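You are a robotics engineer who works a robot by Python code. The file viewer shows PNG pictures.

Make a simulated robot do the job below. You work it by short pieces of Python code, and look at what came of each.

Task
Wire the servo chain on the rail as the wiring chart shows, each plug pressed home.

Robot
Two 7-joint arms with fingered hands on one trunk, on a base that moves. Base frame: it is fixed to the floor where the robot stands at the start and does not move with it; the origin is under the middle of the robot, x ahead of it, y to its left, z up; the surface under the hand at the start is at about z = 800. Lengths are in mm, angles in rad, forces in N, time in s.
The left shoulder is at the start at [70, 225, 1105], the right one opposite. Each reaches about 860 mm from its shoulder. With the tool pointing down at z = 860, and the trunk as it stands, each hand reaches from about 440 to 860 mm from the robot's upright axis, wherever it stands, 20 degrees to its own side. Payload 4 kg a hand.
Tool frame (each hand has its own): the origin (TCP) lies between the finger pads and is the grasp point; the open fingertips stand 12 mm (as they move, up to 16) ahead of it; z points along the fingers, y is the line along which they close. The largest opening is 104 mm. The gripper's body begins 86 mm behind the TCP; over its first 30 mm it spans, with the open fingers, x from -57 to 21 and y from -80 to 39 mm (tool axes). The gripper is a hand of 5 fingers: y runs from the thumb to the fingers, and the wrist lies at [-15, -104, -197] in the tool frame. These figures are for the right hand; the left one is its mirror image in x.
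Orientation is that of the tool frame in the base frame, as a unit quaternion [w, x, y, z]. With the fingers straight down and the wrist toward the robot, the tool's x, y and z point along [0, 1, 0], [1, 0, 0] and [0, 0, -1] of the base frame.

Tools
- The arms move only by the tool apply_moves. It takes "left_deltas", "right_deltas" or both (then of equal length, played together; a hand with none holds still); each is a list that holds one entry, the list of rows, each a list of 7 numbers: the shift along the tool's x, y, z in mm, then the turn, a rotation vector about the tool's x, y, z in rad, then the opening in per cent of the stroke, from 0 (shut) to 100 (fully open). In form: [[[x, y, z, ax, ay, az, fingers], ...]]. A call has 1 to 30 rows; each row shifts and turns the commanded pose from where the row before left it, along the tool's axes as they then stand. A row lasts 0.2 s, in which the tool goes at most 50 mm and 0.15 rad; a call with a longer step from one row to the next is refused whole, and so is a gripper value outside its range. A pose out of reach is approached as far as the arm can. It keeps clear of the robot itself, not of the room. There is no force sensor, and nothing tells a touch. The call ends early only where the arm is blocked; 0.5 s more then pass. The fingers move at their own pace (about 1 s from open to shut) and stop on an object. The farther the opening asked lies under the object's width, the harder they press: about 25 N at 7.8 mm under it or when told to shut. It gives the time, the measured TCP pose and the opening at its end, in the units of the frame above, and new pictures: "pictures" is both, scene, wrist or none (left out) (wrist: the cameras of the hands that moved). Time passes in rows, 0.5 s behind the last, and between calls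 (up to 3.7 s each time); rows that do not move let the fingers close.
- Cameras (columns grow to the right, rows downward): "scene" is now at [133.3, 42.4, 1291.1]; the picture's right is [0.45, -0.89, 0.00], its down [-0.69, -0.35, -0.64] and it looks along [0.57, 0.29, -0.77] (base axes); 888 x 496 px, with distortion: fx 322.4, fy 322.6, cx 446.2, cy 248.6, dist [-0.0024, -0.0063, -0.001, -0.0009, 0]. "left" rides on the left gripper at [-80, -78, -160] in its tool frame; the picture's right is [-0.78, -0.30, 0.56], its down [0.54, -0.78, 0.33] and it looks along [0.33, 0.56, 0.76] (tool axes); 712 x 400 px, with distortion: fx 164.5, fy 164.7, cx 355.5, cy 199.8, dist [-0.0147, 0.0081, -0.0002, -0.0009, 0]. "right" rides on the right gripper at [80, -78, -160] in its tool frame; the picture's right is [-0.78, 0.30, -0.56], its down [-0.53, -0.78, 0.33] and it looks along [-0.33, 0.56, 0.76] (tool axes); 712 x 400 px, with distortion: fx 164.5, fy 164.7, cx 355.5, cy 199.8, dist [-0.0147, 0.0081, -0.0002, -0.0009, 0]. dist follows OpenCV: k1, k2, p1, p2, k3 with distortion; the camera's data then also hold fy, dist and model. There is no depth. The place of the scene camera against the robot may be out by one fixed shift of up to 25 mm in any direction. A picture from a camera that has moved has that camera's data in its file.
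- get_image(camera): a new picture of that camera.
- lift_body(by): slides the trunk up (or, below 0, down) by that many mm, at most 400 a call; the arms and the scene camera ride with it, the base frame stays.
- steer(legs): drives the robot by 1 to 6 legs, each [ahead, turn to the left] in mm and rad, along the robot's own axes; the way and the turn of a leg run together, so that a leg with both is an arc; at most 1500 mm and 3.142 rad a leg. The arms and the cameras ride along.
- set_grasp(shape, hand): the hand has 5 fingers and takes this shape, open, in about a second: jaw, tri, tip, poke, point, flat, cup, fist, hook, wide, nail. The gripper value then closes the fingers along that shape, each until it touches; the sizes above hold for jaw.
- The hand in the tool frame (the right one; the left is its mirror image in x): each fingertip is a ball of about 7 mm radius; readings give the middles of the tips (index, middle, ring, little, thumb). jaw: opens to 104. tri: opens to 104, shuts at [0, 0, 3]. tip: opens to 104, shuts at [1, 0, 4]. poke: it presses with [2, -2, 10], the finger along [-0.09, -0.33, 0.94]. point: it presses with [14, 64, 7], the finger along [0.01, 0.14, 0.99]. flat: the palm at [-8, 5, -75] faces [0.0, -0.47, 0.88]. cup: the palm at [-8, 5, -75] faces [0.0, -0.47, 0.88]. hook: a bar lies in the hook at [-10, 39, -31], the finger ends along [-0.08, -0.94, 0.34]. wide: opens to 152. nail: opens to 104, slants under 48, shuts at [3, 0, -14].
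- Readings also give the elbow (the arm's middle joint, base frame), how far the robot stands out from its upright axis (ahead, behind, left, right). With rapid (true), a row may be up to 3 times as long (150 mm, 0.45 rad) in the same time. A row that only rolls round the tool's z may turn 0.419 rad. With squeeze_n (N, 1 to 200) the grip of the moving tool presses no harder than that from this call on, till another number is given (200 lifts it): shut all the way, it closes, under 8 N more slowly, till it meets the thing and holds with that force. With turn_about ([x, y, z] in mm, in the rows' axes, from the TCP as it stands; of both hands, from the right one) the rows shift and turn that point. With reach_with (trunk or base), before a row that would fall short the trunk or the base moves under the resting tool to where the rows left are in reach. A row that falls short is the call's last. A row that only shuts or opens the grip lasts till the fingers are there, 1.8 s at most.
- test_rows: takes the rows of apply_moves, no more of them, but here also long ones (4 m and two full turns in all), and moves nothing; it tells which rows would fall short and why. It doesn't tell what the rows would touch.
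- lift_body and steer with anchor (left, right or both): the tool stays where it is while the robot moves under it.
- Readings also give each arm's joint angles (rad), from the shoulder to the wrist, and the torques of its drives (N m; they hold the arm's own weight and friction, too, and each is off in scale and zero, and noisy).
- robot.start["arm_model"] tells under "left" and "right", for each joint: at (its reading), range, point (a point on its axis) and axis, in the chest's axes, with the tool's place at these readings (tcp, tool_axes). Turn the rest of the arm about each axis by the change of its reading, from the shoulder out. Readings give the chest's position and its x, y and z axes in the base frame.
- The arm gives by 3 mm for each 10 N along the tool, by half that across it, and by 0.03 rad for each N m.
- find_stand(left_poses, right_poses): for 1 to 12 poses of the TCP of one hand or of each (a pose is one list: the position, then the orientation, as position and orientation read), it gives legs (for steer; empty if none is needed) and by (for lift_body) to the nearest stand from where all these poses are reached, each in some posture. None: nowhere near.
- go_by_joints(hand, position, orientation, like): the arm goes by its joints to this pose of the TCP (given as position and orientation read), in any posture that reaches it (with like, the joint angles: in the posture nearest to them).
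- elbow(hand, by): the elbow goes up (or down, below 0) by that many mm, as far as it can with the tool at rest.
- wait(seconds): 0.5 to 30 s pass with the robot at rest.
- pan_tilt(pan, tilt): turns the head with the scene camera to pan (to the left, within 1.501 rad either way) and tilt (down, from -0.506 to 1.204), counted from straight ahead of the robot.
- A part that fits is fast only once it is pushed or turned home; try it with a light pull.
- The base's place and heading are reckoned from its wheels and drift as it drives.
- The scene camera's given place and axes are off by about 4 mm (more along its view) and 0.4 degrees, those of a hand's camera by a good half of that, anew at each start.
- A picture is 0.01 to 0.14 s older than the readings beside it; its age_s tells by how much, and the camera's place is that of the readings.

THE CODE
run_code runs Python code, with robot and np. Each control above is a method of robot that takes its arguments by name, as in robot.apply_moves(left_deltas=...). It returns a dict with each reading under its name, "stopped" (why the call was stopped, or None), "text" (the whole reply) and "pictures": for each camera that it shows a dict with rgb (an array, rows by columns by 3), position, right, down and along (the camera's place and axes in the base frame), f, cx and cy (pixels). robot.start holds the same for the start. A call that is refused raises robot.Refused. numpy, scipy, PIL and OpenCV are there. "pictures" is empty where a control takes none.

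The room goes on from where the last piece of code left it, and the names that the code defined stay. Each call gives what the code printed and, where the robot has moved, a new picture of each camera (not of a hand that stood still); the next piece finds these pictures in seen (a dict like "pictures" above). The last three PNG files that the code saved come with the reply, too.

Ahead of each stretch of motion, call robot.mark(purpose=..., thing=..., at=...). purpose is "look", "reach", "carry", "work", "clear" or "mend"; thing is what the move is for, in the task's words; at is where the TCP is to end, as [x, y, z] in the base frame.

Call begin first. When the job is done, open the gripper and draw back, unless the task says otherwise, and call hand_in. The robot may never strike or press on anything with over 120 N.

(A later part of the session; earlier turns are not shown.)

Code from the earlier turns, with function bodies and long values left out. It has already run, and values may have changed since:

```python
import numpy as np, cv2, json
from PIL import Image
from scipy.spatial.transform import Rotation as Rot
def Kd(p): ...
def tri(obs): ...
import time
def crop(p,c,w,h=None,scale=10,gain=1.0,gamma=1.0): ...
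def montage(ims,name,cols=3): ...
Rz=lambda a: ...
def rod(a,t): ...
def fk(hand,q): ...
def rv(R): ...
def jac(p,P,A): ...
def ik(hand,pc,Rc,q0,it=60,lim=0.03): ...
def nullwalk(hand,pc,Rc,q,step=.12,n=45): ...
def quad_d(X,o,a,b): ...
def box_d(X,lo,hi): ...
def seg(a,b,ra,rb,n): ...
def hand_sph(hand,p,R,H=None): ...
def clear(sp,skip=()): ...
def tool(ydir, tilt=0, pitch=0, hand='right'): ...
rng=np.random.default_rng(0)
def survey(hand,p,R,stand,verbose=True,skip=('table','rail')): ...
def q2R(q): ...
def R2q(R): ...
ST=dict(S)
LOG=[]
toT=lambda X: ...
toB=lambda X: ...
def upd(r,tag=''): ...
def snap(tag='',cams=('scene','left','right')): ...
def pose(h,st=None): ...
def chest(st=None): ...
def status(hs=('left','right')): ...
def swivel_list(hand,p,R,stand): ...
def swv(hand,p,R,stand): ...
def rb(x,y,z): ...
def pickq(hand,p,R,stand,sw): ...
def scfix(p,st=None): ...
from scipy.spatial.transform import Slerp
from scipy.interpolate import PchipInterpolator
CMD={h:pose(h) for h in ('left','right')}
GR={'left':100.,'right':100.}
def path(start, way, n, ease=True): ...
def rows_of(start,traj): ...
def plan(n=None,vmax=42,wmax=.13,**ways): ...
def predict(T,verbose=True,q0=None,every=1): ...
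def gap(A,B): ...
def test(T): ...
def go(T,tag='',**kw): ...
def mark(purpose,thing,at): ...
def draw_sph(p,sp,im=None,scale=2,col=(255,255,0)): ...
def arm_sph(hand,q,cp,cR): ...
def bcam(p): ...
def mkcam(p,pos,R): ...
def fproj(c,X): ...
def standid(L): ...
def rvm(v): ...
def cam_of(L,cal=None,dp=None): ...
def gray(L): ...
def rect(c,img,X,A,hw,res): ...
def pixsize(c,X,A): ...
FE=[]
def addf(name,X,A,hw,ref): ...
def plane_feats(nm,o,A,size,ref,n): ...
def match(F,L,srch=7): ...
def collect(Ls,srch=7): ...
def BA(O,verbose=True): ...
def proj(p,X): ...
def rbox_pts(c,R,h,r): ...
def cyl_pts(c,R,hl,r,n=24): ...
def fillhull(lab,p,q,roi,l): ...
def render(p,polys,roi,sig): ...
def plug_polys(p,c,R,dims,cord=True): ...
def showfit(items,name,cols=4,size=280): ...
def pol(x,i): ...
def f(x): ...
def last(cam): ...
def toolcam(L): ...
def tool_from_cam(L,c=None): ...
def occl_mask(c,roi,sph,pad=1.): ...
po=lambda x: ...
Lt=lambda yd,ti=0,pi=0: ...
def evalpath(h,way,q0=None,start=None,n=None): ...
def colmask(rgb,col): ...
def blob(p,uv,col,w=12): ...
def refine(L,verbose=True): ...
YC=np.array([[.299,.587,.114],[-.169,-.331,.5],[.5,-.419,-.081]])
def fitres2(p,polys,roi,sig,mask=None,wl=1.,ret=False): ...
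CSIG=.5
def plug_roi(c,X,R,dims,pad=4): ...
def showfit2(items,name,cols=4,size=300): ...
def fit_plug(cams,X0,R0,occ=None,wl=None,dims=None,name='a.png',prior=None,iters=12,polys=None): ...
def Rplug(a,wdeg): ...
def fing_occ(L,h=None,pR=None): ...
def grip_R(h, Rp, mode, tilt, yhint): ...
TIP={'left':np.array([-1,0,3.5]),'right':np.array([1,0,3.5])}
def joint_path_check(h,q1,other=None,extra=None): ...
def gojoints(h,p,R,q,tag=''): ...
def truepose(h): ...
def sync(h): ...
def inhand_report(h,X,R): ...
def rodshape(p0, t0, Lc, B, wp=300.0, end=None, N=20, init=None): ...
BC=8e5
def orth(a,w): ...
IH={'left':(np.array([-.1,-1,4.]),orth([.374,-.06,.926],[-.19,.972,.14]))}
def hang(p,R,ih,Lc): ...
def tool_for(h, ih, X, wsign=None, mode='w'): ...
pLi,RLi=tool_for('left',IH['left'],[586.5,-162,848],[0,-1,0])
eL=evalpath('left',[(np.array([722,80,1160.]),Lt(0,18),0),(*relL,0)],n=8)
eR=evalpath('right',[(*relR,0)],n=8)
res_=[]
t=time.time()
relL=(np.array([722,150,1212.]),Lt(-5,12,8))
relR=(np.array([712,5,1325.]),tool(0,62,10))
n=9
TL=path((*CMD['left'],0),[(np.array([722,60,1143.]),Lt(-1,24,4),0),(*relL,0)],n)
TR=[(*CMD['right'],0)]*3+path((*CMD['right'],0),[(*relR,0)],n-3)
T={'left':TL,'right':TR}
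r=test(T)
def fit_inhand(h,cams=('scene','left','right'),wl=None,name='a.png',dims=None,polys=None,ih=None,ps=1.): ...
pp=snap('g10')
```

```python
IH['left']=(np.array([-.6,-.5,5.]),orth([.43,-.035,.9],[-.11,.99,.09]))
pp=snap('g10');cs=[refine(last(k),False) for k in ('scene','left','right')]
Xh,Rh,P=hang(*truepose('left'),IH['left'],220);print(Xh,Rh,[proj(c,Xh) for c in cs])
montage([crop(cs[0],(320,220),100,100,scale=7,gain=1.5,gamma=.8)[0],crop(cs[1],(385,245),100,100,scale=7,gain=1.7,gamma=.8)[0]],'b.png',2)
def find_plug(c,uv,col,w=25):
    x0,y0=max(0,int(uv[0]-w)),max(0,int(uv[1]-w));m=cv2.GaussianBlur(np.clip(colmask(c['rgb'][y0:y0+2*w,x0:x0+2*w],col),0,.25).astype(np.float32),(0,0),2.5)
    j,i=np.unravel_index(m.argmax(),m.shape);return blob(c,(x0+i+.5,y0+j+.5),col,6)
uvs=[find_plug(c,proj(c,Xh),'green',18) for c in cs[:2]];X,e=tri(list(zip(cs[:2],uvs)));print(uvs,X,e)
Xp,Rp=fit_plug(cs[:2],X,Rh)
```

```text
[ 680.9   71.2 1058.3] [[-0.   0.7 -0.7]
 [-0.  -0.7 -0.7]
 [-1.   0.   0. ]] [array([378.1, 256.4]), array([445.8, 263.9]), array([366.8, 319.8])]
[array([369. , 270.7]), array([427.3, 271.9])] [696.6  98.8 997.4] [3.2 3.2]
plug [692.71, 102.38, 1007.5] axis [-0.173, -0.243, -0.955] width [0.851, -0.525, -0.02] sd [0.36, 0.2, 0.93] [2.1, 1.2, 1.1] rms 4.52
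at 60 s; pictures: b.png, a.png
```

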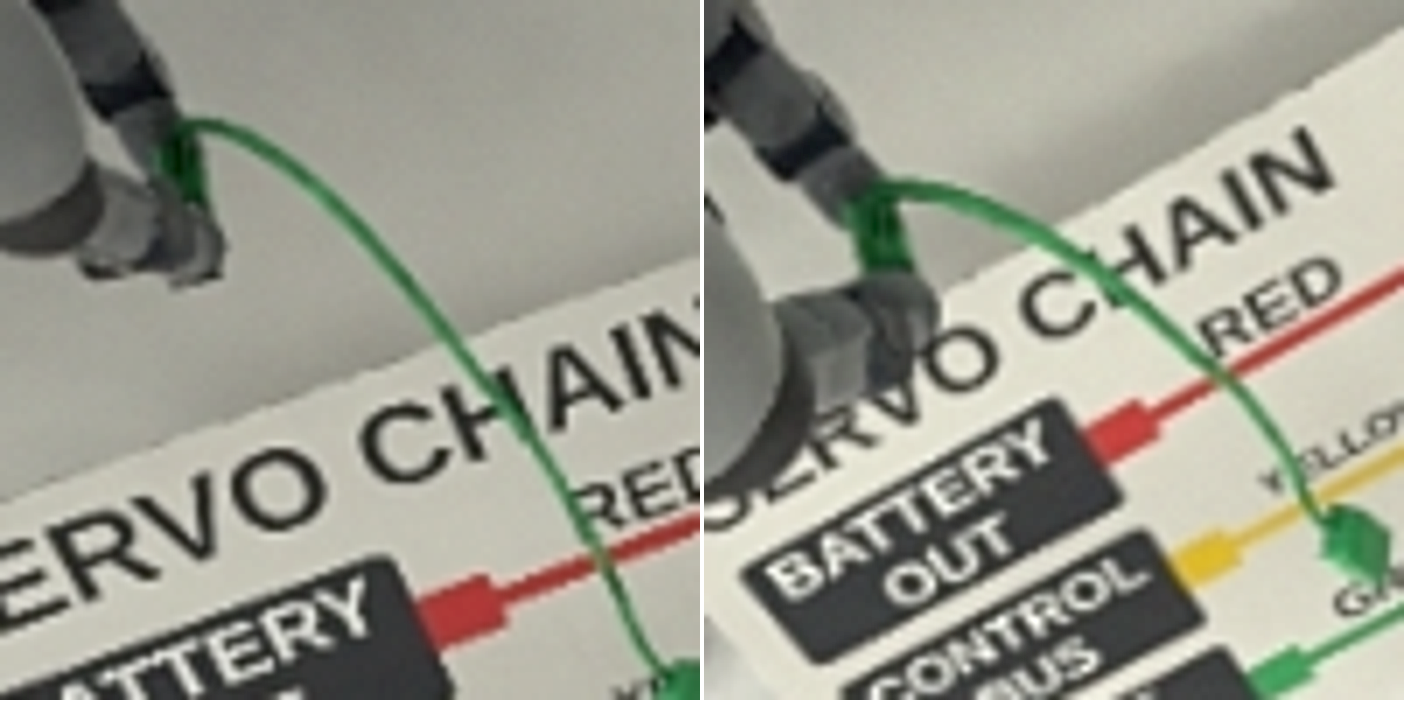

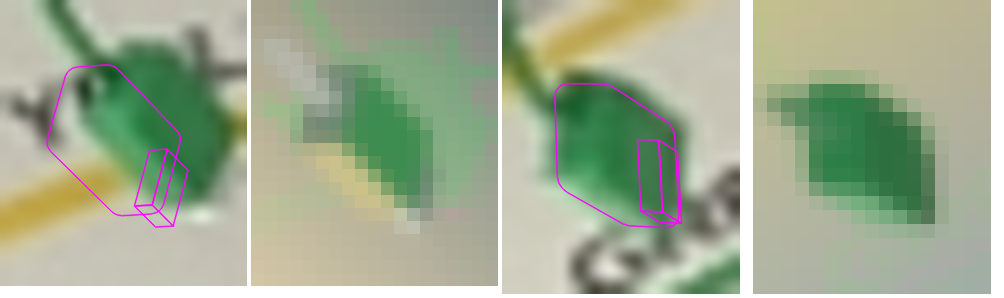

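```python
for i in range(6):
    q=robot.get_image(camera='scene');p=q['pictures']['scene'];print(q['text'],q['taken'],np.round(find_plug(p,(355,260),'green',30),2).tolist(),p['age_s'])
pp=snap('g10c')
montage([crop(pp['scene'],(335,235),110,110,scale=7,gain=1.5,gamma=.8)[0],crop(pp['left'],(395,250),110,110,scale=7,gain=1.7,gamma=.8)[0]],'b.png',2)
```

```text
taken  [356.61, 262.95] 0.035
taken  [356.58, 262.97] 0.035
taken  [356.59, 262.95] 0.035
taken  [356.55, 262.98] 0.035
taken  [356.58, 262.96] 0.035
taken  [356.61, 262.97] 0.035
at 61 s; pictures: b.png
```

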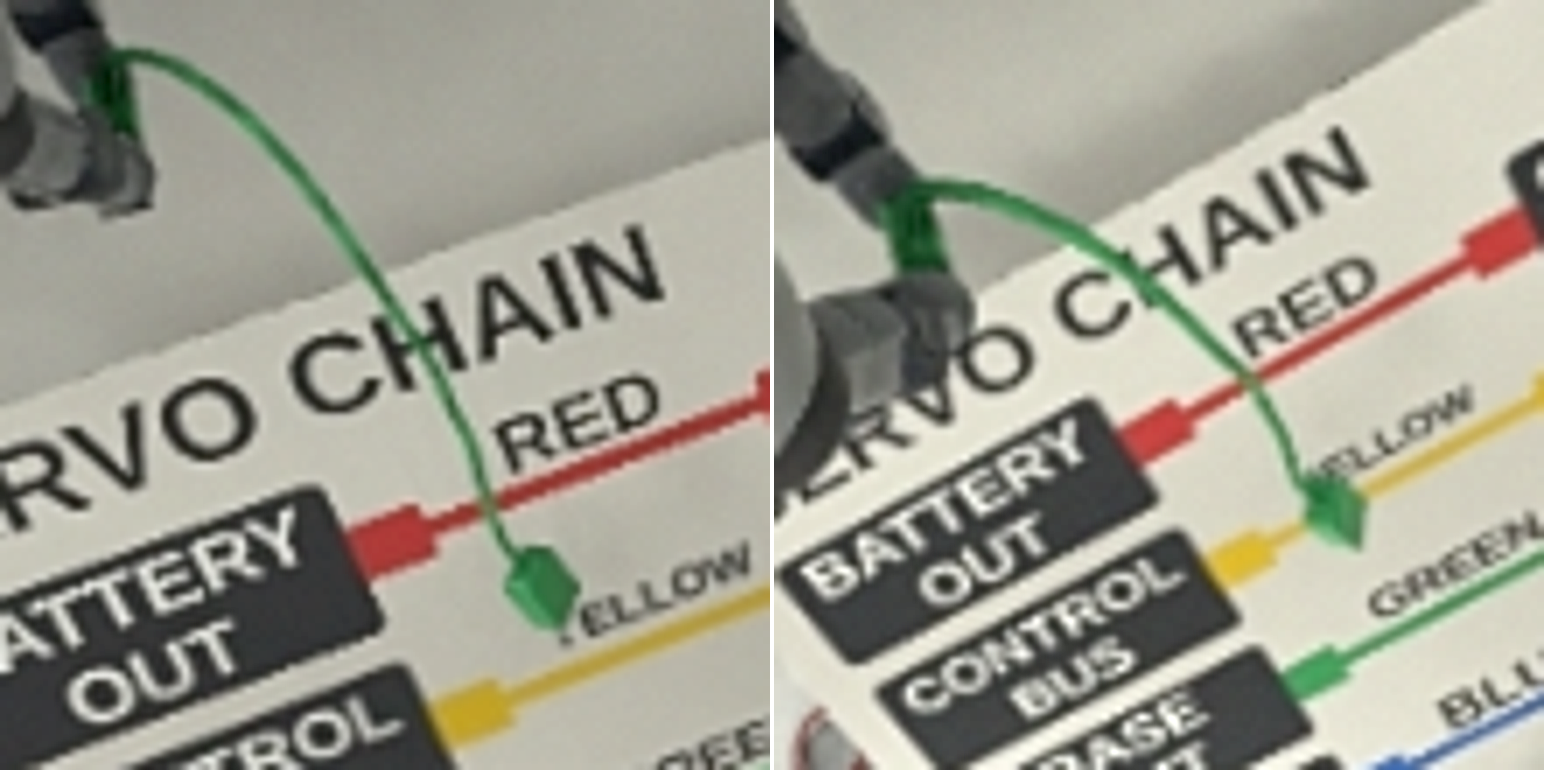

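```python
cs=[refine(last(k),False) for k in ('scene','left','right')]
uvs=[find_plug(cs[0],(356,263),'green',12),find_plug(cs[1],(420,268),'green',12)];X,e=tri(list(zip(cs[:2],uvs)));print(uvs,X,e,proj(cs[2],X))
for wd in (-60,-20,30):
    Xp,Rp=fit_plug(cs[:2],X,Rplug([0,0,-1],wd),name='a.png' if wd==-20 else None)
Image.fromarray(crop(cs[2],(345,290),110,100,scale=8,gain=1.2,gamma=.8)[0]).save('b.png')
```

```text
[array([356.6, 263. ]), array([418.9, 266.9])] [ 703.3  111.  1029.3] [0.1 0.1] [359.  308.2]
plug [701.26, 110.87, 1030.86] axis [-0.153, -0.173, -0.973] width [0.78, -0.626, -0.012] sd [0.33, 0.12, 0.7] [2.7, 0.8, 0.7] rms 3.80
plug [700.85, 110.83, 1032.06] axis [-0.159, -0.179, -0.971] width [0.797, -0.603, -0.02] sd [0.37, 0.12, 0.79] [2.6, 0.8, 0.8] rms 3.89
plug [703.04, 111.12, 1029.71] axis [-0.411, 0.112, -0.905] width [0.75, 0.606, -0.266] sd [0.47, 0.13, 1.05] [3.0, 1.3, 1.5] rms 4.19
at 61 s; pictures: a.png, b.png
```

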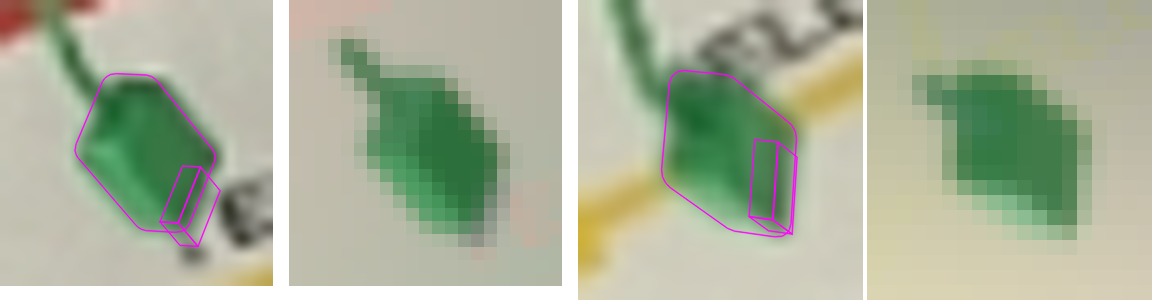

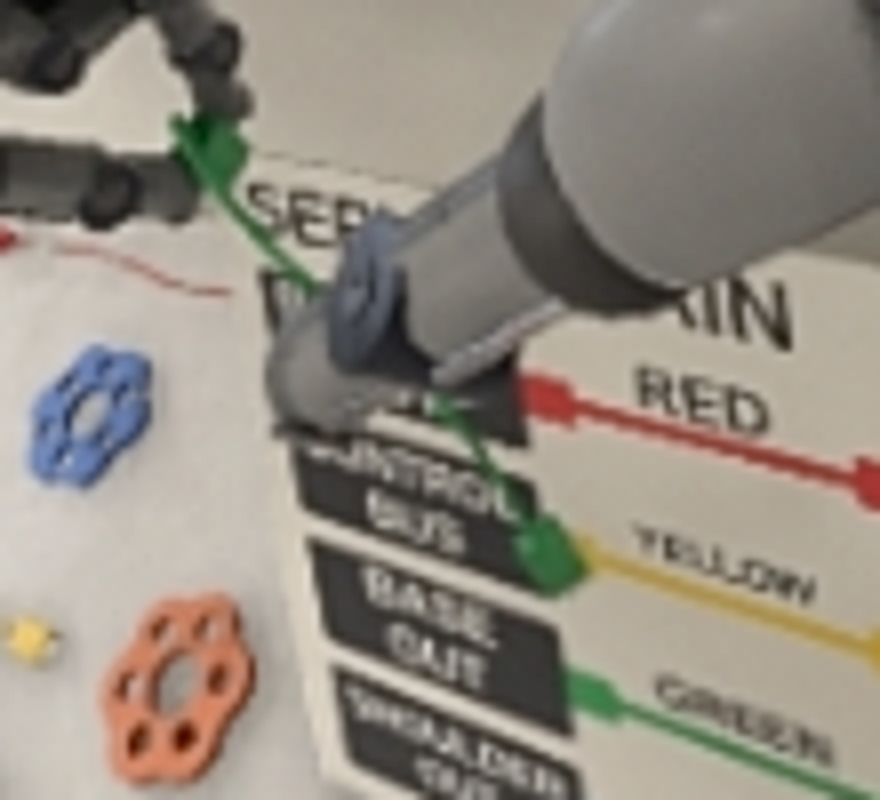

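```python
def path(start,way,n,ease=True,ramp=None):
    P=np.array([start[0]]+[w[0] for w in way],float);Rs=Rot.from_matrix(np.array([start[1]]+[w[1] for w in way]));G=[start[2]]+[w[2] for w in way]
    d=np.maximum(np.linalg.norm(np.diff(P,axis=0),axis=1)/50,(Rs[:-1].inv()*Rs[1:]).magnitude()/.15)+1e-3
    s_=np.r_[0,np.cumsum(d)];s_/=s_[-1];t=np.arange(1,n+1)/n
    if ease and n>3:
        w=np.minimum(1,np.minimum(np.arange(n)+1,n-np.arange(n))/(ramp or RAMP[0] or (2.5 if n>7 else 2)));t=np.cumsum(w)/w.sum()
    t=np.clip(t,0,1)
    return list(zip(PchipInterpolator(s_,P)(t),Slerp(s_,Rs)(t).as_matrix(),np.interp(t,s_,G)))
RAMP=[None]
pl0,Rl0=truepose('left');off=Xp-pl0;print(off)
def hang2(pL,yL,y0=-5):
    Q=Rz(np.radians(yL-y0));return pL+Q@off,Q@Rp
res_=[]
for k in range(150):
    pL=np.array([rng.uniform(620,720),rng.uniform(-100,60),rng.uniform(1140,1260)]);yL=rng.uniform(-75,-25);RL=Lt(yL,12,8)
    X,Rh=hang2(pL,yL)
    Rr2=grip_R('right',Rh,'t',25,yL+57);pr2=X-2*Rh[:,0]-Rr2@TIP['right'];back=-Rr2[:,0]*np.array([1,1,0]);back/=np.linalg.norm(back);pre=pr2+70*back
    a=evalpath('left',[(pL,RL,0)],n=8)
    b=evalpath('right',[(pre+back*50+[0,0,150],tool(yL+57,40,5),0),(pre,Rr2,0)],n=8)
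    if min(a[0],b[0])<15: continue
    b2=evalpath('right',[(pr2,Rr2,0)],b[3],(pre,Rr2,0),2)
    if b2[0]<15: continue
    g=min([gap(x,y) for x,y in zip(a[4],b[4])]+[gap(a[4][-1],b2[4][-1])])
    c=evalpath('left',[([600,-90,1000],Lt(-70,20),0),(pLi,RLi,0)],a[3],(pL,RL,0),8)
    d=evalpath('right',[([590,-227,960],tool(0,25),0),([586,-227,850],tool(0,25),0)],b2[3],(pr2,Rr2,0),8)
    res_.append((min(a[0],b[0],b2[0],d[0]+25,g,c[0]+15,40)+50*min(a[2],b[2],d[2],.3),pL,yL,X,pre,Rr2,back,g,a[:3],b[:3],b2[:3],c[:3],d[:3]))
res_.sort(key=lambda x:-x[0])
for r_ in res_[:10]: print(r_[1].round(),round(r_[2]),r_[3].round(),'gap %.0f'%r_[7],' | '.join('%.0f %s %.2f'%z for z in r_[8:]))
```

```text
[ -18.7  -38.8 -183.2]
[ 625.  -97. 1254.] -51 [ 584. -111. 1071.] gap 101 134 bwall 0.13 | 34 rwall 0.08 | 78 rwall 0.11 | 26 chart 0.36 | 11 rwall 0.27
[ 651.  -67. 1255.] -63 [ 608.  -72. 1072.] gap 101 131 bwall 0.13 | 31 chart 0.29 | 67 chart 0.33 | 26 chart 0.36 | 6 rwall 0.48
[ 668. -100. 1254.] -65 [ 625. -103. 1071.] gap 101 129 bwall 0.15 | 26 chart 0.24 | 55 chart 0.28 | 26 chart 0.36 | 12 rwall 0.44
[ 626.  -52. 1211.] -54 [ 584.  -63. 1028.] gap 101 134 bwall 0.12 | 28 chart 0.24 | 59 chart 0.27 | 26 chart 0.36 | 1 rwall 0.42
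[ 620.  -29. 1218.] -45 [ 581.  -47. 1035.] gap 96 134 bwall 0.11 | 21 chart 0.15 | 51 chart 0.18 | 26 chart 0.33 | -1 rwall 0.32
[ 647.  -24. 1245.] -64 [ 604.  -27. 1062.] gap 101 131 bwall 0.12 | 29 chart 0.42 | 66 chart 0.47 | 26 chart 0.36 | -5 rwall 0.60
[ 635.   27. 1249.] -47 [ 595.   11. 1065.] gap 67 133 bwall 0.10 | 34 chart 0.25 | 58 chart 0.28 | 26 chart 0.25 | -4 rwall 0.41
[ 636.   13. 1229.] -53 [ 595.    0. 1045.] gap 90 132 bwall 0.11 | 24 chart 0.32 | 54 chart 0.35 | 26 chart 0.31 | -6 rwall 0.48
[ 638.  -42. 1221.] -53 [ 597.  -55. 1038.] gap 101 132 bwall 0.12 | 18 chart 0.21 | 51 chart 0.25 | 26 chart 0.36 | 2 rwall 0.39
[ 635.  -32. 1237.] -41 [ 597.  -52. 1054.] gap 90 133 bwall 0.12 | 20 chart 0.07 | 43 chart 0.09 | 26 chart 0.34 | 3 rwall 0.24
at 61 s; pictures: none, as the robot has not moved
```

```python
pL=np.array([650,-60,1250.]);yL=-63;RL=Lt(yL,12,8);X,Rh=hang2(pL,yL)
Rr2=tool(yL+57,28);pr2=X-Rr2@TIP['right'];back=-Rr2[:,0]*np.array([1,1,0]);back/=np.linalg.norm(back);pre=pr2+75*back+[0,0,10]
sync('left');sync('right');RAMP[0]=4
n=13
TL=[(*CMD['left'],0)]*1+path((*CMD['left'],0),[(pL,RL,0)],n-1)
TR=path((*CMD['right'],100),[(pre+back*25+[30,0,170],tool(yL+60,42,5),60),(pre,Rr2,34)],n-1);TR=TR+[TR[-1]]
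T={'left':TL,'right':TR};pr=predict(T,every=3);r=test(T)
print([int(gap(b[1],seg(a[0]+a[1]@Rl0.T@off,a[0]+[0,0,25],8,30,8))) for a,b in zip(TL,pr['right'])],[max(np.linalg.norm(x[:3]) for x in rows_of(CMD[h],T[h])) for h in T])
```

```text
left sync [-0.2 -0.1  0.9] [ 0.2 -0.   0.1]
right sync [-1.8  0.9 -2.4] [-0.1  0.1 -0.2]
l 0 [ 722.  150. 1213.] ok elb [ 606.  503. 1265.] arm 229 bwall hand 122 bwall 0.99 0.83 -0.92 2.40 0.65 -1.71 1.41
l 3 [ 710.  115. 1219.] ok elb [ 618.  484. 1265.] arm 217 bwall hand 134 bwall 1.02 0.76 -0.93 2.37 0.70 -1.64 1.31
l 6 [ 686.   45. 1231.] ok elb [ 639.  440. 1266.] arm 196 bwall hand 146 bwall 1.09 0.62 -0.96 2.27 0.83 -1.50 1.08
l 9 [ 662.  -25. 1244.] ok elb [ 657.  386. 1273.] arm 178 bwall hand 161 bwall 1.16 0.46 -1.00 2.10 1.00 -1.37 0.80
l 12 [ 650.  -60. 1250.] ok elb [ 664.  355. 1278.] arm 171 bwall hand 169 bwall 1.19 0.37 -1.02 1.99 1.09 -1.32 0.64
r 0 [ 705.   -8. 1322.] ok elb [ 399. -297. 1165.] arm 83 rwall hand 138 bwall 0.68 0.47 -0.37 2.10 1.20 -1.14 0.97
r 3 [ 659. -118. 1298.] ok elb [ 321. -360. 1187.] arm 20 rwall hand 110 rwall 0.54 0.76 -0.14 2.14 1.43 -1.23 0.80
r 6 [ 621. -167. 1233.] ok elb [ 252. -379. 1196.] arm 1 rwall hand 92 rwall 0.29 0.91 -0.02 2.23 1.39 -1.23 0.70
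r 9 [ 601. -153. 1118.] ok elb [ 211. -358. 1171.] arm 22 rwall hand 133 cyc 0.06 0.87 -0.14 2.29 1.04 -1.15 0.69
r 12 [ 599. -142. 1079.] ok elb [ 206. -344. 1156.] arm 36 rwall hand 110 cyc 0.03 0.82 -0.22 2.27 0.89 -1.13 0.69
hand-hand [126, 144, 172, 208, 223, 213, 192, 173, 157, 146, 136, 131, 126]
['every row is in reach']
[140, 158, 181, 202, 207, 199, 177, 152, 125, 98, 77, 65, 61] [np.float64(24.995021140351728), np.float64(49.5111536283205)]
at 61 s; pictures: scene
```

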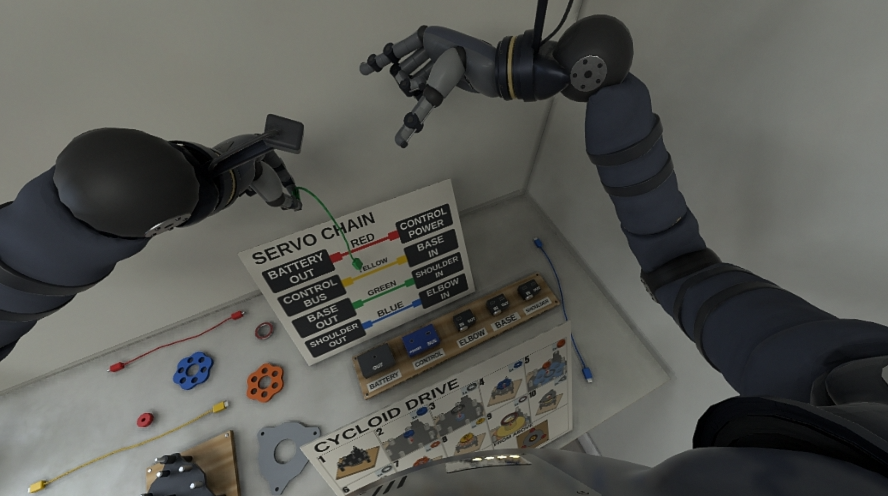

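```python
def okT(T,pr,lim=18):
    cp,cR=chest();m=min(min(clear(arm_sph(h,q,cp,cR)),clear(sp[10:],('table','rail'))) for h in pr for q,sp in pr[h]);print('min clearance %.0f %s'%m)
    return m[0]>lim and 'every row is in reach' in test(T)['text']
TR=path((*CMD['right'],100),[(np.array([675,-70,1180.]),tool(yL+60,42,5),60),(pre,Rr2,34)],n-1);TR=TR+[TR[-1]]
T={'left':TL,'right':TR};pr=predict(T,every=3)
gp=[int(gap(b[1],seg(a[0]+a[1]@Rl0.T@off,a[0]+[0,0,25],8,30,8))) for a,b in zip(TL,pr['right'])];print(gp)
if okT(T,pr) and min(gp)>40:
    go(T,'g11');print(ST['left_fingertips'],ST['right_fingertips'])
    for i in range(3):
        p=robot.get_image(camera='scene')['pictures']['scene'];print(np.round(find_plug(p,proj(cam_of(last('scene')),X),'green',30),2).tolist())
```

```text
l 0 [ 722.  150. 1213.] ok elb [ 606.  503. 1265.] arm 229 bwall hand 122 bwall 0.99 0.83 -0.92 2.40 0.65 -1.71 1.41
l 3 [ 710.  115. 1219.] ok elb [ 618.  484. 1265.] arm 217 bwall hand 134 bwall 1.02 0.76 -0.93 2.37 0.70 -1.64 1.31
l 6 [ 686.   45. 1231.] ok elb [ 639.  440. 1266.] arm 196 bwall hand 146 bwall 1.09 0.62 -0.96 2.27 0.83 -1.50 1.08
l 9 [ 662.  -25. 1244.] ok elb [ 657.  386. 1273.] arm 178 bwall hand 161 bwall 1.16 0.46 -1.00 2.10 1.00 -1.37 0.80
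l 12 [ 650.  -60. 1250.] ok elb [ 664.  355. 1278.] arm 171 bwall hand 169 bwall 1.19 0.37 -1.02 1.99 1.09 -1.32 0.64
r 0 [ 710.    2. 1314.] ok elb [ 402. -290. 1161.] arm 90 rwall hand 133 bwall 0.67 0.45 -0.39 2.09 1.16 -1.13 0.97
r 3 [ 697.  -33. 1244.] ok elb [ 359. -313. 1154.] arm 67 rwall hand 145 bwall 0.56 0.56 -0.40 2.12 1.11 -1.13 0.89
r 6 [ 666.  -82. 1162.] ok elb [ 297. -340. 1156.] arm 40 rwall hand 138 chart 0.38 0.72 -0.40 2.18 1.01 -1.12 0.82
r 9 [ 616. -129. 1096.] ok elb [ 229. -363. 1174.] arm 17 rwall hand 131 cyc 0.15 0.88 -0.35 2.25 0.92 -1.06 0.78
r 12 [ 599. -142. 1079.] ok elb [ 209. -369. 1184.] arm 11 rwall hand 110 cyc 0.07 0.93 -0.32 2.27 0.89 -1.03 0.78
hand-hand [125, 132, 130, 123, 117, 115, 120, 125, 132, 132, 133, 131, 126]
[127, 122, 114, 108, 99, 92, 87, 83, 80, 74, 69, 65, 61]
min clearance 11 rwall
at 61 s; pictures: none, as the robot has not moved
```

```python
cp,cR=chest();p,R=CMD['right'];qs=nullwalk('right',(p-cp)@cR,cR.T@R,ik('right',(p-cp)@cR,cR.T@R,ST['right_joint angles'])[0],step=.08,n=10)
for pL in (np.array([650,-60,1250.]),np.array([672,-20,1250.])):
  X,Rh=hang2(pL,yL);pr2=X-Rr2@TIP['right'];pre=pr2+70*back+[0,0,10]
  for q in qs[::2]:
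    el=cp+cR@fk('right',q)[2][3]
    b=evalpath('right',[((pre+p)/2+[10,0,-10],tool(yL+60,42,5),0),(pre,Rr2,0),(pr2,Rr2,0)],q,n=10)
    d=evalpath('right',[([592,-215,960],tool(0,25),0),([586,-227,850],tool(0,25),0)],b[3],(pr2,Rr2,0),8)
    print(pL,el.round(),'%.0f %s %.2f'%b[:3],'| %.0f %s %.2f'%d[:3],(cp+cR@fk('right',d[3])[2][3]).round())
```

```text
[ 650.  -60. 1250.] [ 433. -147. 1118.] -2 cyc 0.21 | 64 cyc 0.27 [ 193. -223. 1079.]
[ 650.  -60. 1250.] [ 427. -176. 1120.] 10 cyc 0.21 | 64 cyc 0.27 [ 188. -248. 1090.]
[ 650.  -60. 1250.] [ 422. -206. 1126.] 34 cyc 0.21 | 64 cyc 0.27 [ 186. -273. 1104.]
[ 650.  -60. 1250.] [ 416. -234. 1135.] 62 cyc 0.21 | 50 rwall 0.27 [ 188. -299. 1120.]
[ 650.  -60. 1250.] [ 411. -261. 1146.] 41 rwall 0.21 | 23 rwall 0.27 [ 193. -323. 1138.]
[ 650.  -60. 1250.] [ 407. -286. 1161.] 15 rwall 0.21 | 1 rwall 0.27 [ 202. -345. 1157.]
[ 650.  -60. 1250.] [ 402. -309. 1178.] -6 rwall 0.21 | -15 rwall 0.27 [ 214. -362. 1175.]
[ 650.  -60. 1250.] [ 399. -330. 1197.] -21 rwall 0.21 | -27 rwall 0.27 [ 227. -376. 1192.]
[ 650.  -60. 1250.] [ 395. -347. 1217.] -32 rwall 0.21 | -35 rwall 0.27 [ 240. -387. 1208.]
[ 650.  -60. 1250.] [ 393. -362. 1237.] -39 rwall 0.21 | -40 rwall 0.27 [ 255. -396. 1223.]
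[ 650.  -60. 1250.] [ 390. -374. 1258.] -43 rwall 0.21 | -44 rwall 0.27 [ 272. -403. 1238.]
[ 672.  -20. 1250.] [ 433. -147. 1118.] -2 cyc 0.25 | 61 cyc 0.28 [ 191. -233. 1083.]
[ 672.  -20. 1250.] [ 427. -176. 1120.] 8 cyc 0.25 | 65 cyc 0.28 [ 187. -258. 1095.]
[ 672.  -20. 1250.] [ 422. -206. 1126.] 31 cyc 0.25 | 65 cyc 0.28 [ 186. -284. 1110.]
[ 672.  -20. 1250.] [ 416. -234. 1135.] 59 cyc 0.25 | 40 rwall 0.28 [ 190. -309. 1128.]
[ 672.  -20. 1250.] [ 411. -261. 1146.] 59 rwall 0.25 | 14 rwall 0.28 [ 197. -333. 1146.]
[ 672.  -20. 1250.] [ 407. -286. 1161.] 35 rwall 0.25 | -5 rwall 0.28 [ 207. -353. 1165.]
[ 672.  -20. 1250.] [ 402. -309. 1178.] 15 rwall 0.25 | -19 rwall 0.28 [ 219. -369. 1183.]
[ 672.  -20. 1250.] [ 399. -330. 1197.] -1 rwall 0.25 | -29 rwall 0.28 [ 232. -381. 1198.]
[ 672.  -20. 1250.] [ 395. -347. 1217.] -13 rwall 0.25 | -36 rwall 0.28 [ 245. -390. 1213.]
[ 672.  -20. 1250.] [ 393. -362. 1237.] -22 rwall 0.25 | -41 rwall 0.28 [ 260. -398. 1227.]
[ 672.  -20. 1250.] [ 390. -374. 1258.] -29 rwall 0.25 | -44 rwall 0.28 [ 277. -404. 1242.]
at 61 s; pictures: none, as the robot has not moved
```

```python
r=upd(robot.elbow(hand='right',by=-26));status(('right',))
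pL=np.array([650,-60,1250.]);X,Rh=hang2(pL,yL);pr2=X-Rr2@TIP['right'];pre=pr2+72*back+[0,0,10]
TR=path((*CMD['right'],100),[((pre+CMD['right'][0])/2+[10,0,-10],tool(yL+60,42,5),60),(pre,Rr2,34)],n-1);TR=TR+[TR[-1]]
T={'left':TL,'right':TR};pr=predict(T,every=6)
gp=[int(gap(b[1],seg(a[0]+a[1]@Rl0.T@off,a[0]+[0,0,25],8,30,8))) for a,b in zip(TL,pr['right'])];print(gp)
if okT(T,pr) and min(gp)>40:
    go(T,'g11');print(ST['left_fingertips'],ST['right_fingertips'])
    for i in range(3):
        p=robot.get_image(camera='scene')['pictures']['scene'];print(np.round(find_plug(p,proj(cam_of(last('scene')),X),'green',30),2).tolist())
```

```text
t 62.0 chest [ 228.2  127.  1383.2] head -14.3
right p [ 709.3    5.2 1323.1] open 104.1 elbow [ 414.2 -248.5 1141.9] q 0.64 0.30 -0.28 2.09 1.11 -1.26 0.92 arm 64 cyc hand 133 bwall
l 0 [ 722.  150. 1213.] ok elb [ 606.  502. 1265.] arm 229 bwall hand 122 bwall 0.99 0.83 -0.91 2.40 0.66 -1.71 1.41
l 6 [ 686.   45. 1231.] ok elb [ 639.  440. 1265.] arm 196 bwall hand 146 bwall 1.09 0.62 -0.96 2.27 0.84 -1.50 1.08
l 12 [ 650.  -60. 1250.] ok elb [ 663.  354. 1277.] arm 172 bwall hand 169 bwall 1.19 0.37 -1.01 1.99 1.09 -1.32 0.64
r 0 [ 708.    2. 1315.] ok elb [ 410. -252. 1139.] arm 67 cyc hand 134 bwall 0.63 0.32 -0.28 2.09 1.11 -1.27 0.91
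r 6 [ 654.  -81. 1168.] ok elb [ 296. -307. 1125.] arm 73 rwall hand 151 chart 0.31 0.59 -0.26 2.24 0.97 -1.29 0.76
r 12 [ 599. -139. 1079.] ok elb [ 208. -328. 1138.] arm 52 rwall hand 110 cyc 0.01 0.74 -0.18 2.28 0.87 -1.19 0.65
hand-hand [123, 133, 131, 125, 118, 114, 118, 122, 130, 130, 131, 129, 124]
[128, 122, 114, 108, 99, 91, 85, 80, 77, 71, 66, 62, 58]
min clearance 52 rwall
['every row is in reach']
left err [-0.6  2.2  1. ] deg [-0.1 -0.  -0.2]
right err [-0.2 -0.6  0.5] deg [ 0.4 -0.   0.2]
t 65.1 chest [ 228.4  126.9 1383.4] head -14.3
left p [ 649.4  -57.8 1251. ] open 10.5 elbow [ 664.5  356.5 1275.4] q 1.18 0.37 -1.00 2.00 1.09 -1.33 0.64 arm 173 bwall hand 170 bwall
right p [ 599.2 -139.4 1079.9] open 36.4 elbow [ 205.4 -326.3 1137.7] q 0.01 0.73 -0.17 2.27 0.88 -1.19 0.64 arm 55 rwall hand 110 cyc
[[-1.2, 9.6, 2.8], [8.3, -2.2, -58.0], [24.9, -4.1, -66.4], [37.0, -5.3, -71.3], [-1.0, -12.4, 2.5]] [[1.6, 25.2, 4.1], [-9.3, -4.0, -46.7], [-25.0, -7.1, -54.5], [-36.5, -6.7, -62.3], [-0.5, -25.9, 2.5]]
[469.3, 255.99]
[467.2, 256.02]
[466.95, 255.97]
at 66 s; pictures: scene, right, left
```

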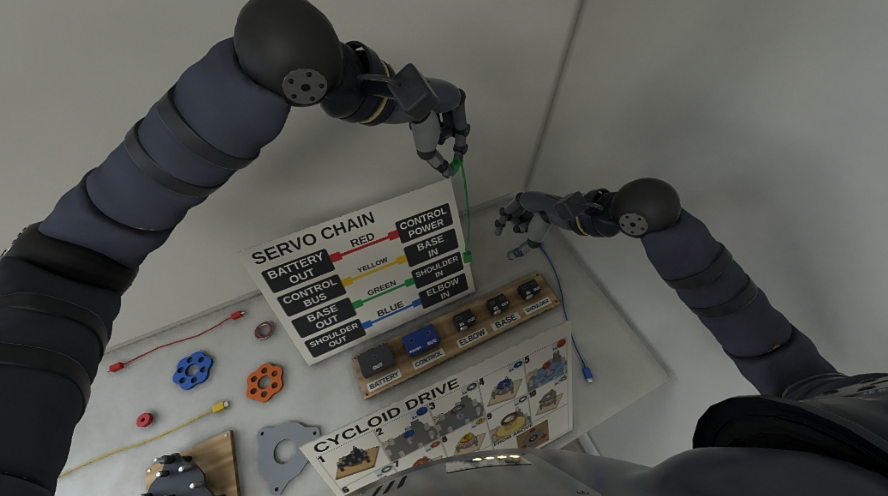

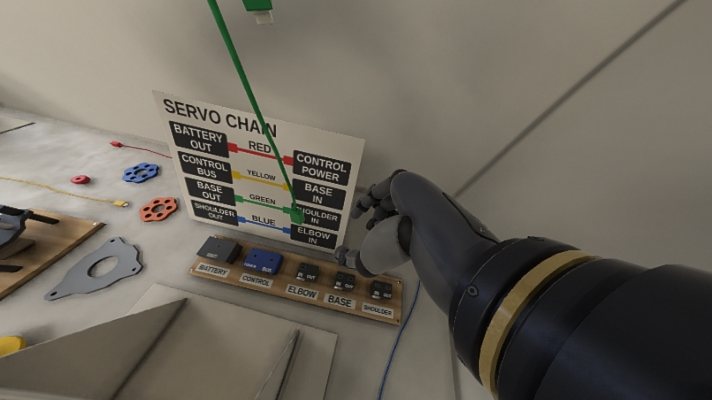

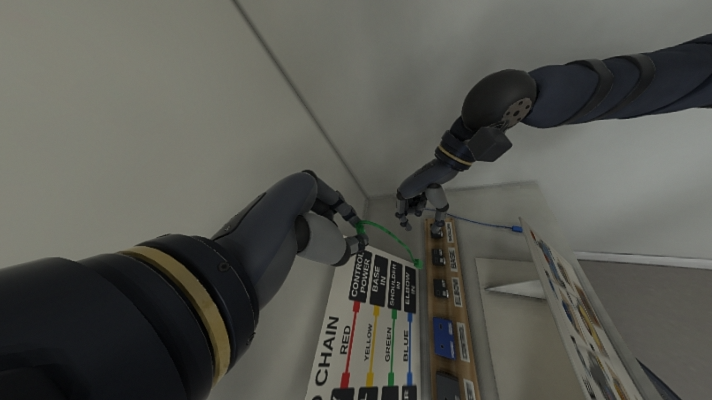

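```python
Xc=np.array([F['X'] for F in FE if F['name']=='chart']);c0=Xc.mean(0);nC=np.linalg.svd(Xc-c0)[2][2];nC*=np.sign(nC[2]);print(c0,np.round(nC,3).tolist(),np.abs((Xc-c0)@nC).max())
def bg_image(c,refs=(11,2,9)):
    # what the static chart / rail / bench would look like from c, taken from an earlier picture
    H,W=c['rgb'].shape[:2];yy,xx=np.mgrid[0:H,0:W];K,d=Kd(c)
    n=cv2.undistortPoints(np.c_[xx.ravel(),yy.ravel()].astype(np.float32)[:,None],K,d)[:,0];v=np.c_[n,np.ones(len(n))]@c['R'].T;o=c['position']
    t1=((c0-o)@nC)/(v@nC);P=o+v*t1[:,None];on=(t1>0)&(P[:,1]<297)&(P[:,1]>-125)&(P[:,2]>805)&(P[:,2]<1064)
    t2=(810-o[2])/np.minimum(v[:,2],-1e-3);P[~on]=(o+v*t2[:,None])[~on]
    cr=cam_of(LOG[refs[0]]);uv=fproj(cr,P)
    return cv2.remap(cr['rgb'],uv[:,0].reshape(H,W).astype(np.float32),uv[:,1].reshape(H,W).astype(np.float32),cv2.INTER_CUBIC)
def fitres2(p,polys,roi,sig,mask=None,wl=1.,ret=False):
    x0,y0,w,h=roi;I=(p['rgb'][y0:y0+h,x0:x0+w].astype(float)@YC.T).reshape(-1,3)
    m=np.ones(h*w) if mask is None else mask.ravel().astype(float)
    G=p['bg'][y0:y0+h,x0:x0+w].astype(float)@YC.T if 'bg' in p else None
    C=render(p,polys,roi,sig);yy,xx=np.mgrid[0:h,0:w];xx=xx/w-.5;yy=yy/h-.5;out=[];mod=[];C2=np.array([cv2.GaussianBlur(c_,(0,0),CSIG) for c_ in C])
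    for ch in range(3):
        Cc=C if ch==0 else C2
        bg=Cc[0];B=[bg,bg*xx,bg*yy]
        if ch>0: B.append(bg*(I[:,0].reshape(h,w)-I[:,0].mean())/100)
        if G is not None:
            g_=G[...,ch]-G[...,ch].mean();B+=[bg*g_/30,bg*cv2.GaussianBlur(g_,(0,0),1.)/30]
        A=np.stack(B+list(Cc[1:]),-1).reshape(h*w,-1);A2=A*m[:,None];nb=len(B)
        reg=np.eye(A.shape[1])*1e-3;D=np.eye(6)-1/6;reg[nb:nb+6,nb:nb+6]+=D*(.3 if ch==0 else 3)
        D=np.eye(3)-1/3;reg[nb+6:nb+9,nb+6:nb+9]+=D*.3
        if ch>0: reg[nb+6:nb+9,nb+6:nb+9]+=np.eye(3)*5
        co=np.linalg.solve(A2.T@A2+reg,A2.T@(I[:,ch]*m));r=(A@co-I[:,ch])*m
        if ch==0: r=wl*np.sign(r)*np.sqrt(36*np.log1p(r*r/36))
        else: r=2*np.sign(r)*np.sqrt(16*np.log1p(r*r/16))
        out.append(r);mod.append(A@co)
    if ret: return (np.stack(mod,-1)@np.linalg.inv(YC).T).reshape(h,w,3)
    return np.concatenate(out)
def views(keys=('scene','left','right'),bg=True):
    cs=[refine(last(k),False) for k in keys]
    if bg:
        for c in cs: c['bg']=bg_image(c)
    return cs
pp=snap('g11');cs=views()
uvs=[(467,256),(418,262),(297,216)];X,e=tri(list(zip(cs,uvs)));print(X,e)
for wd in (-120,-95,-70):
    Xp,Rp=fit_plug(cs,X,Rplug([0,0,-1],wd),wl=[.5,.3,.3],name='a.png' if wd==-95 else None)
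montage([crop(cs[0],(460,205),60,130,scale=7,gain=1.5,gamma=.8)[0],crop(cs[2],(275,120),150,240,scale=4,gain=1.4,gamma=.8)[0]],'b.png',2)
```

```text
[717.   92.2 936.1] [-0.865, 0.001, 0.502] 0.23369443229709297
[ 606.9  -69.  1067.9] [1.1 0.9 0.7]
plug [607.28, -67.67, 1066.9] axis [-0.213, -0.035, -0.976] width [-0.131, -0.989, 0.064] sd [0.05, 0.04, 0.12] [0.7, 0.2, 0.2] rms 1.84
plug [607.25, -67.68, 1066.96] axis [-0.213, -0.035, -0.976] width [-0.131, -0.989, 0.064] sd [0.05, 0.04, 0.11] [0.7, 0.2, 0.2] rms 1.84
plug [607.27, -67.67, 1066.91] axis [-0.212, -0.035, -0.977] width [-0.13, -0.989, 0.063] sd [0.05, 0.04, 0.12] [0.7, 0.2, 0.2] rms 1.84
at 66 s; pictures: a.png, b.png
```

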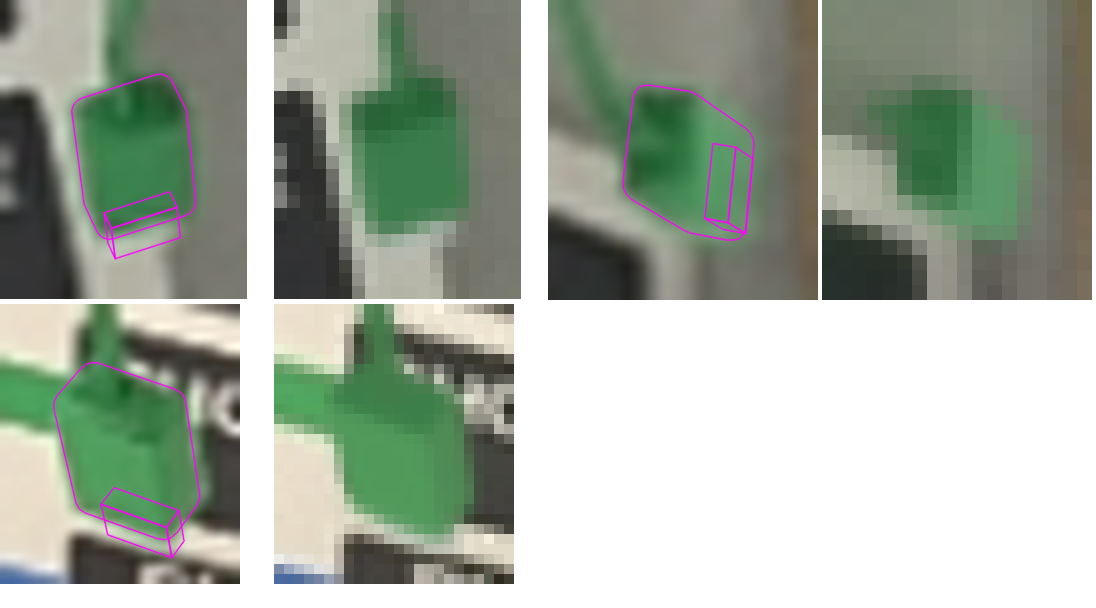

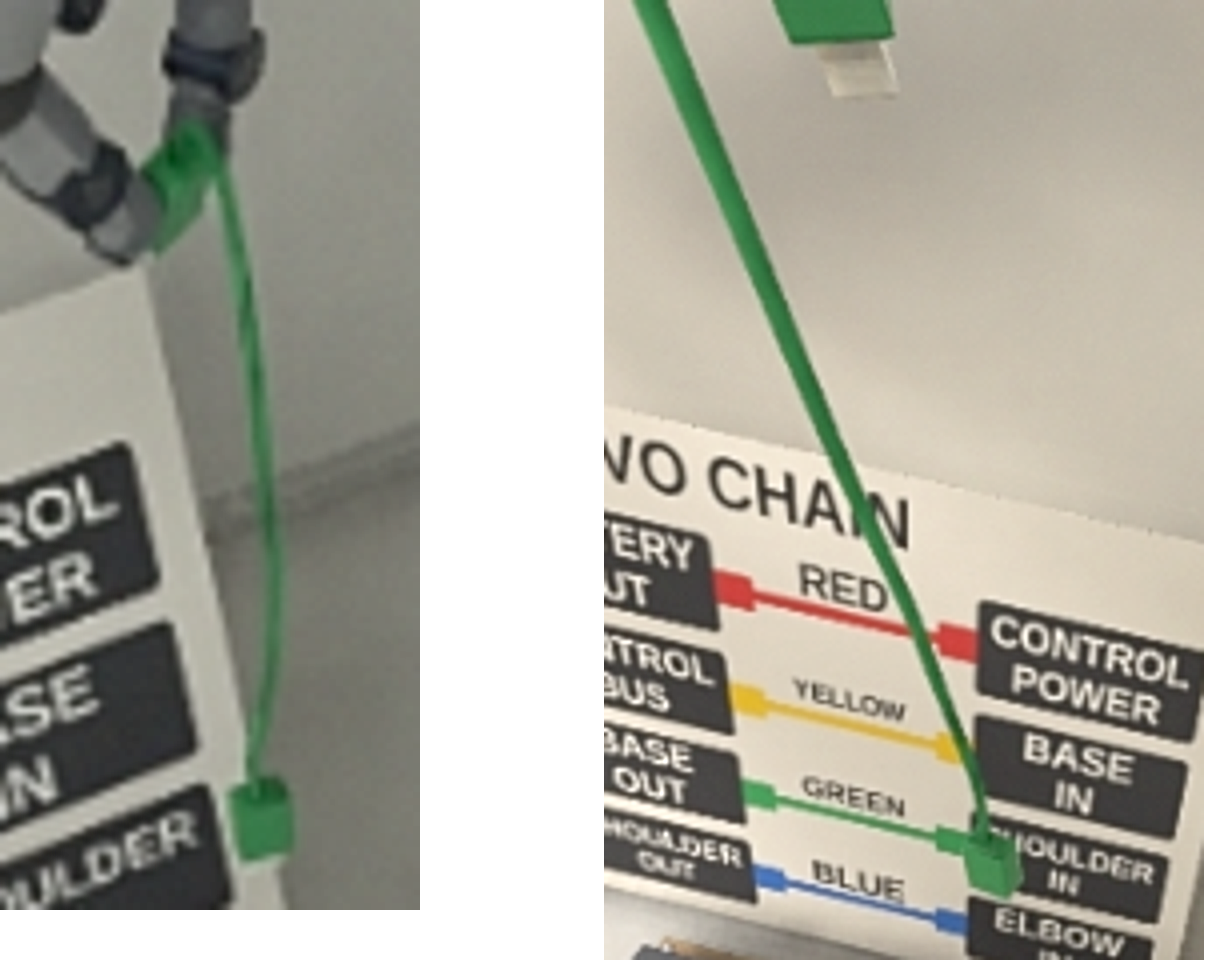

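```python
def occ_for(c,X0,oc,slack=-2):
    D=np.linalg.norm(X0-c['position']);o_=[part for part in (oc[:6],oc[6:]) if np.linalg.norm(part[0,:3]-c['position'])<D+slack]
    return np.concatenate(o_) if o_ else None
def fit_inhand(h,cams=('scene','left','right'),wl=None,name='a.png',dims=None,polys=None,ih=None,ps=1.,bg=False):
    cs={k:refine(last(k),False) for k in set(cams)|{h}};pR=truepose(h);ih=ih or IH[h];oc=fing_occ(last(h),h,pR)
    if bg:
        for c in cs.values(): c['bg']=bg_image(c)
    X0=pR[0]+pR[1]@ih[0];R0=pR[1]@ih[1]
    X,R=fit_plug([cs[k] for k in cams],X0,R0,occ=[occ_for(cs[k],X0,oc) for k in cams],wl=wl or [.15]*len(cams),name=name,dims=dims,polys=polys,prior=lambda X,R:np.r_[(X-X0)/1.5,rv(R@R0.T)/.1]/ps)
    return inhand_report(h,X,R)
ih=fit_inhand('left',wl=[.15,.15,.5],ps=3)
Image.fromarray(crop(cs[2],(260,20),50,40,scale=20,gain=1.3,gamma=1.2)[0]).save('b.png')
print(cs[2]['position'],truepose('left')[0])
```

```text
plug [648.68, -58.19, 1243.85] axis [0.356, -0.001, -0.935] width [0.357, -0.924, 0.137] sd [0.1, 0.08, 0.04] [0.9, 0.4, 0.4] rms 2.96
plug in tool [0.0, 1.02, 6.65] pinch mid [-1.1 -1.4  2.6] pinch in plug frame [-4.07, -2.4, -0.86] axis in tool [0.508, 0.029, 0.861] width in tool [-0.097, 0.995, 0.024]
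[ 522.4 -137.9 1257.8] [ 649.1  -55.8 1250.1]
at 66 s; pictures: a.png, b.png
```

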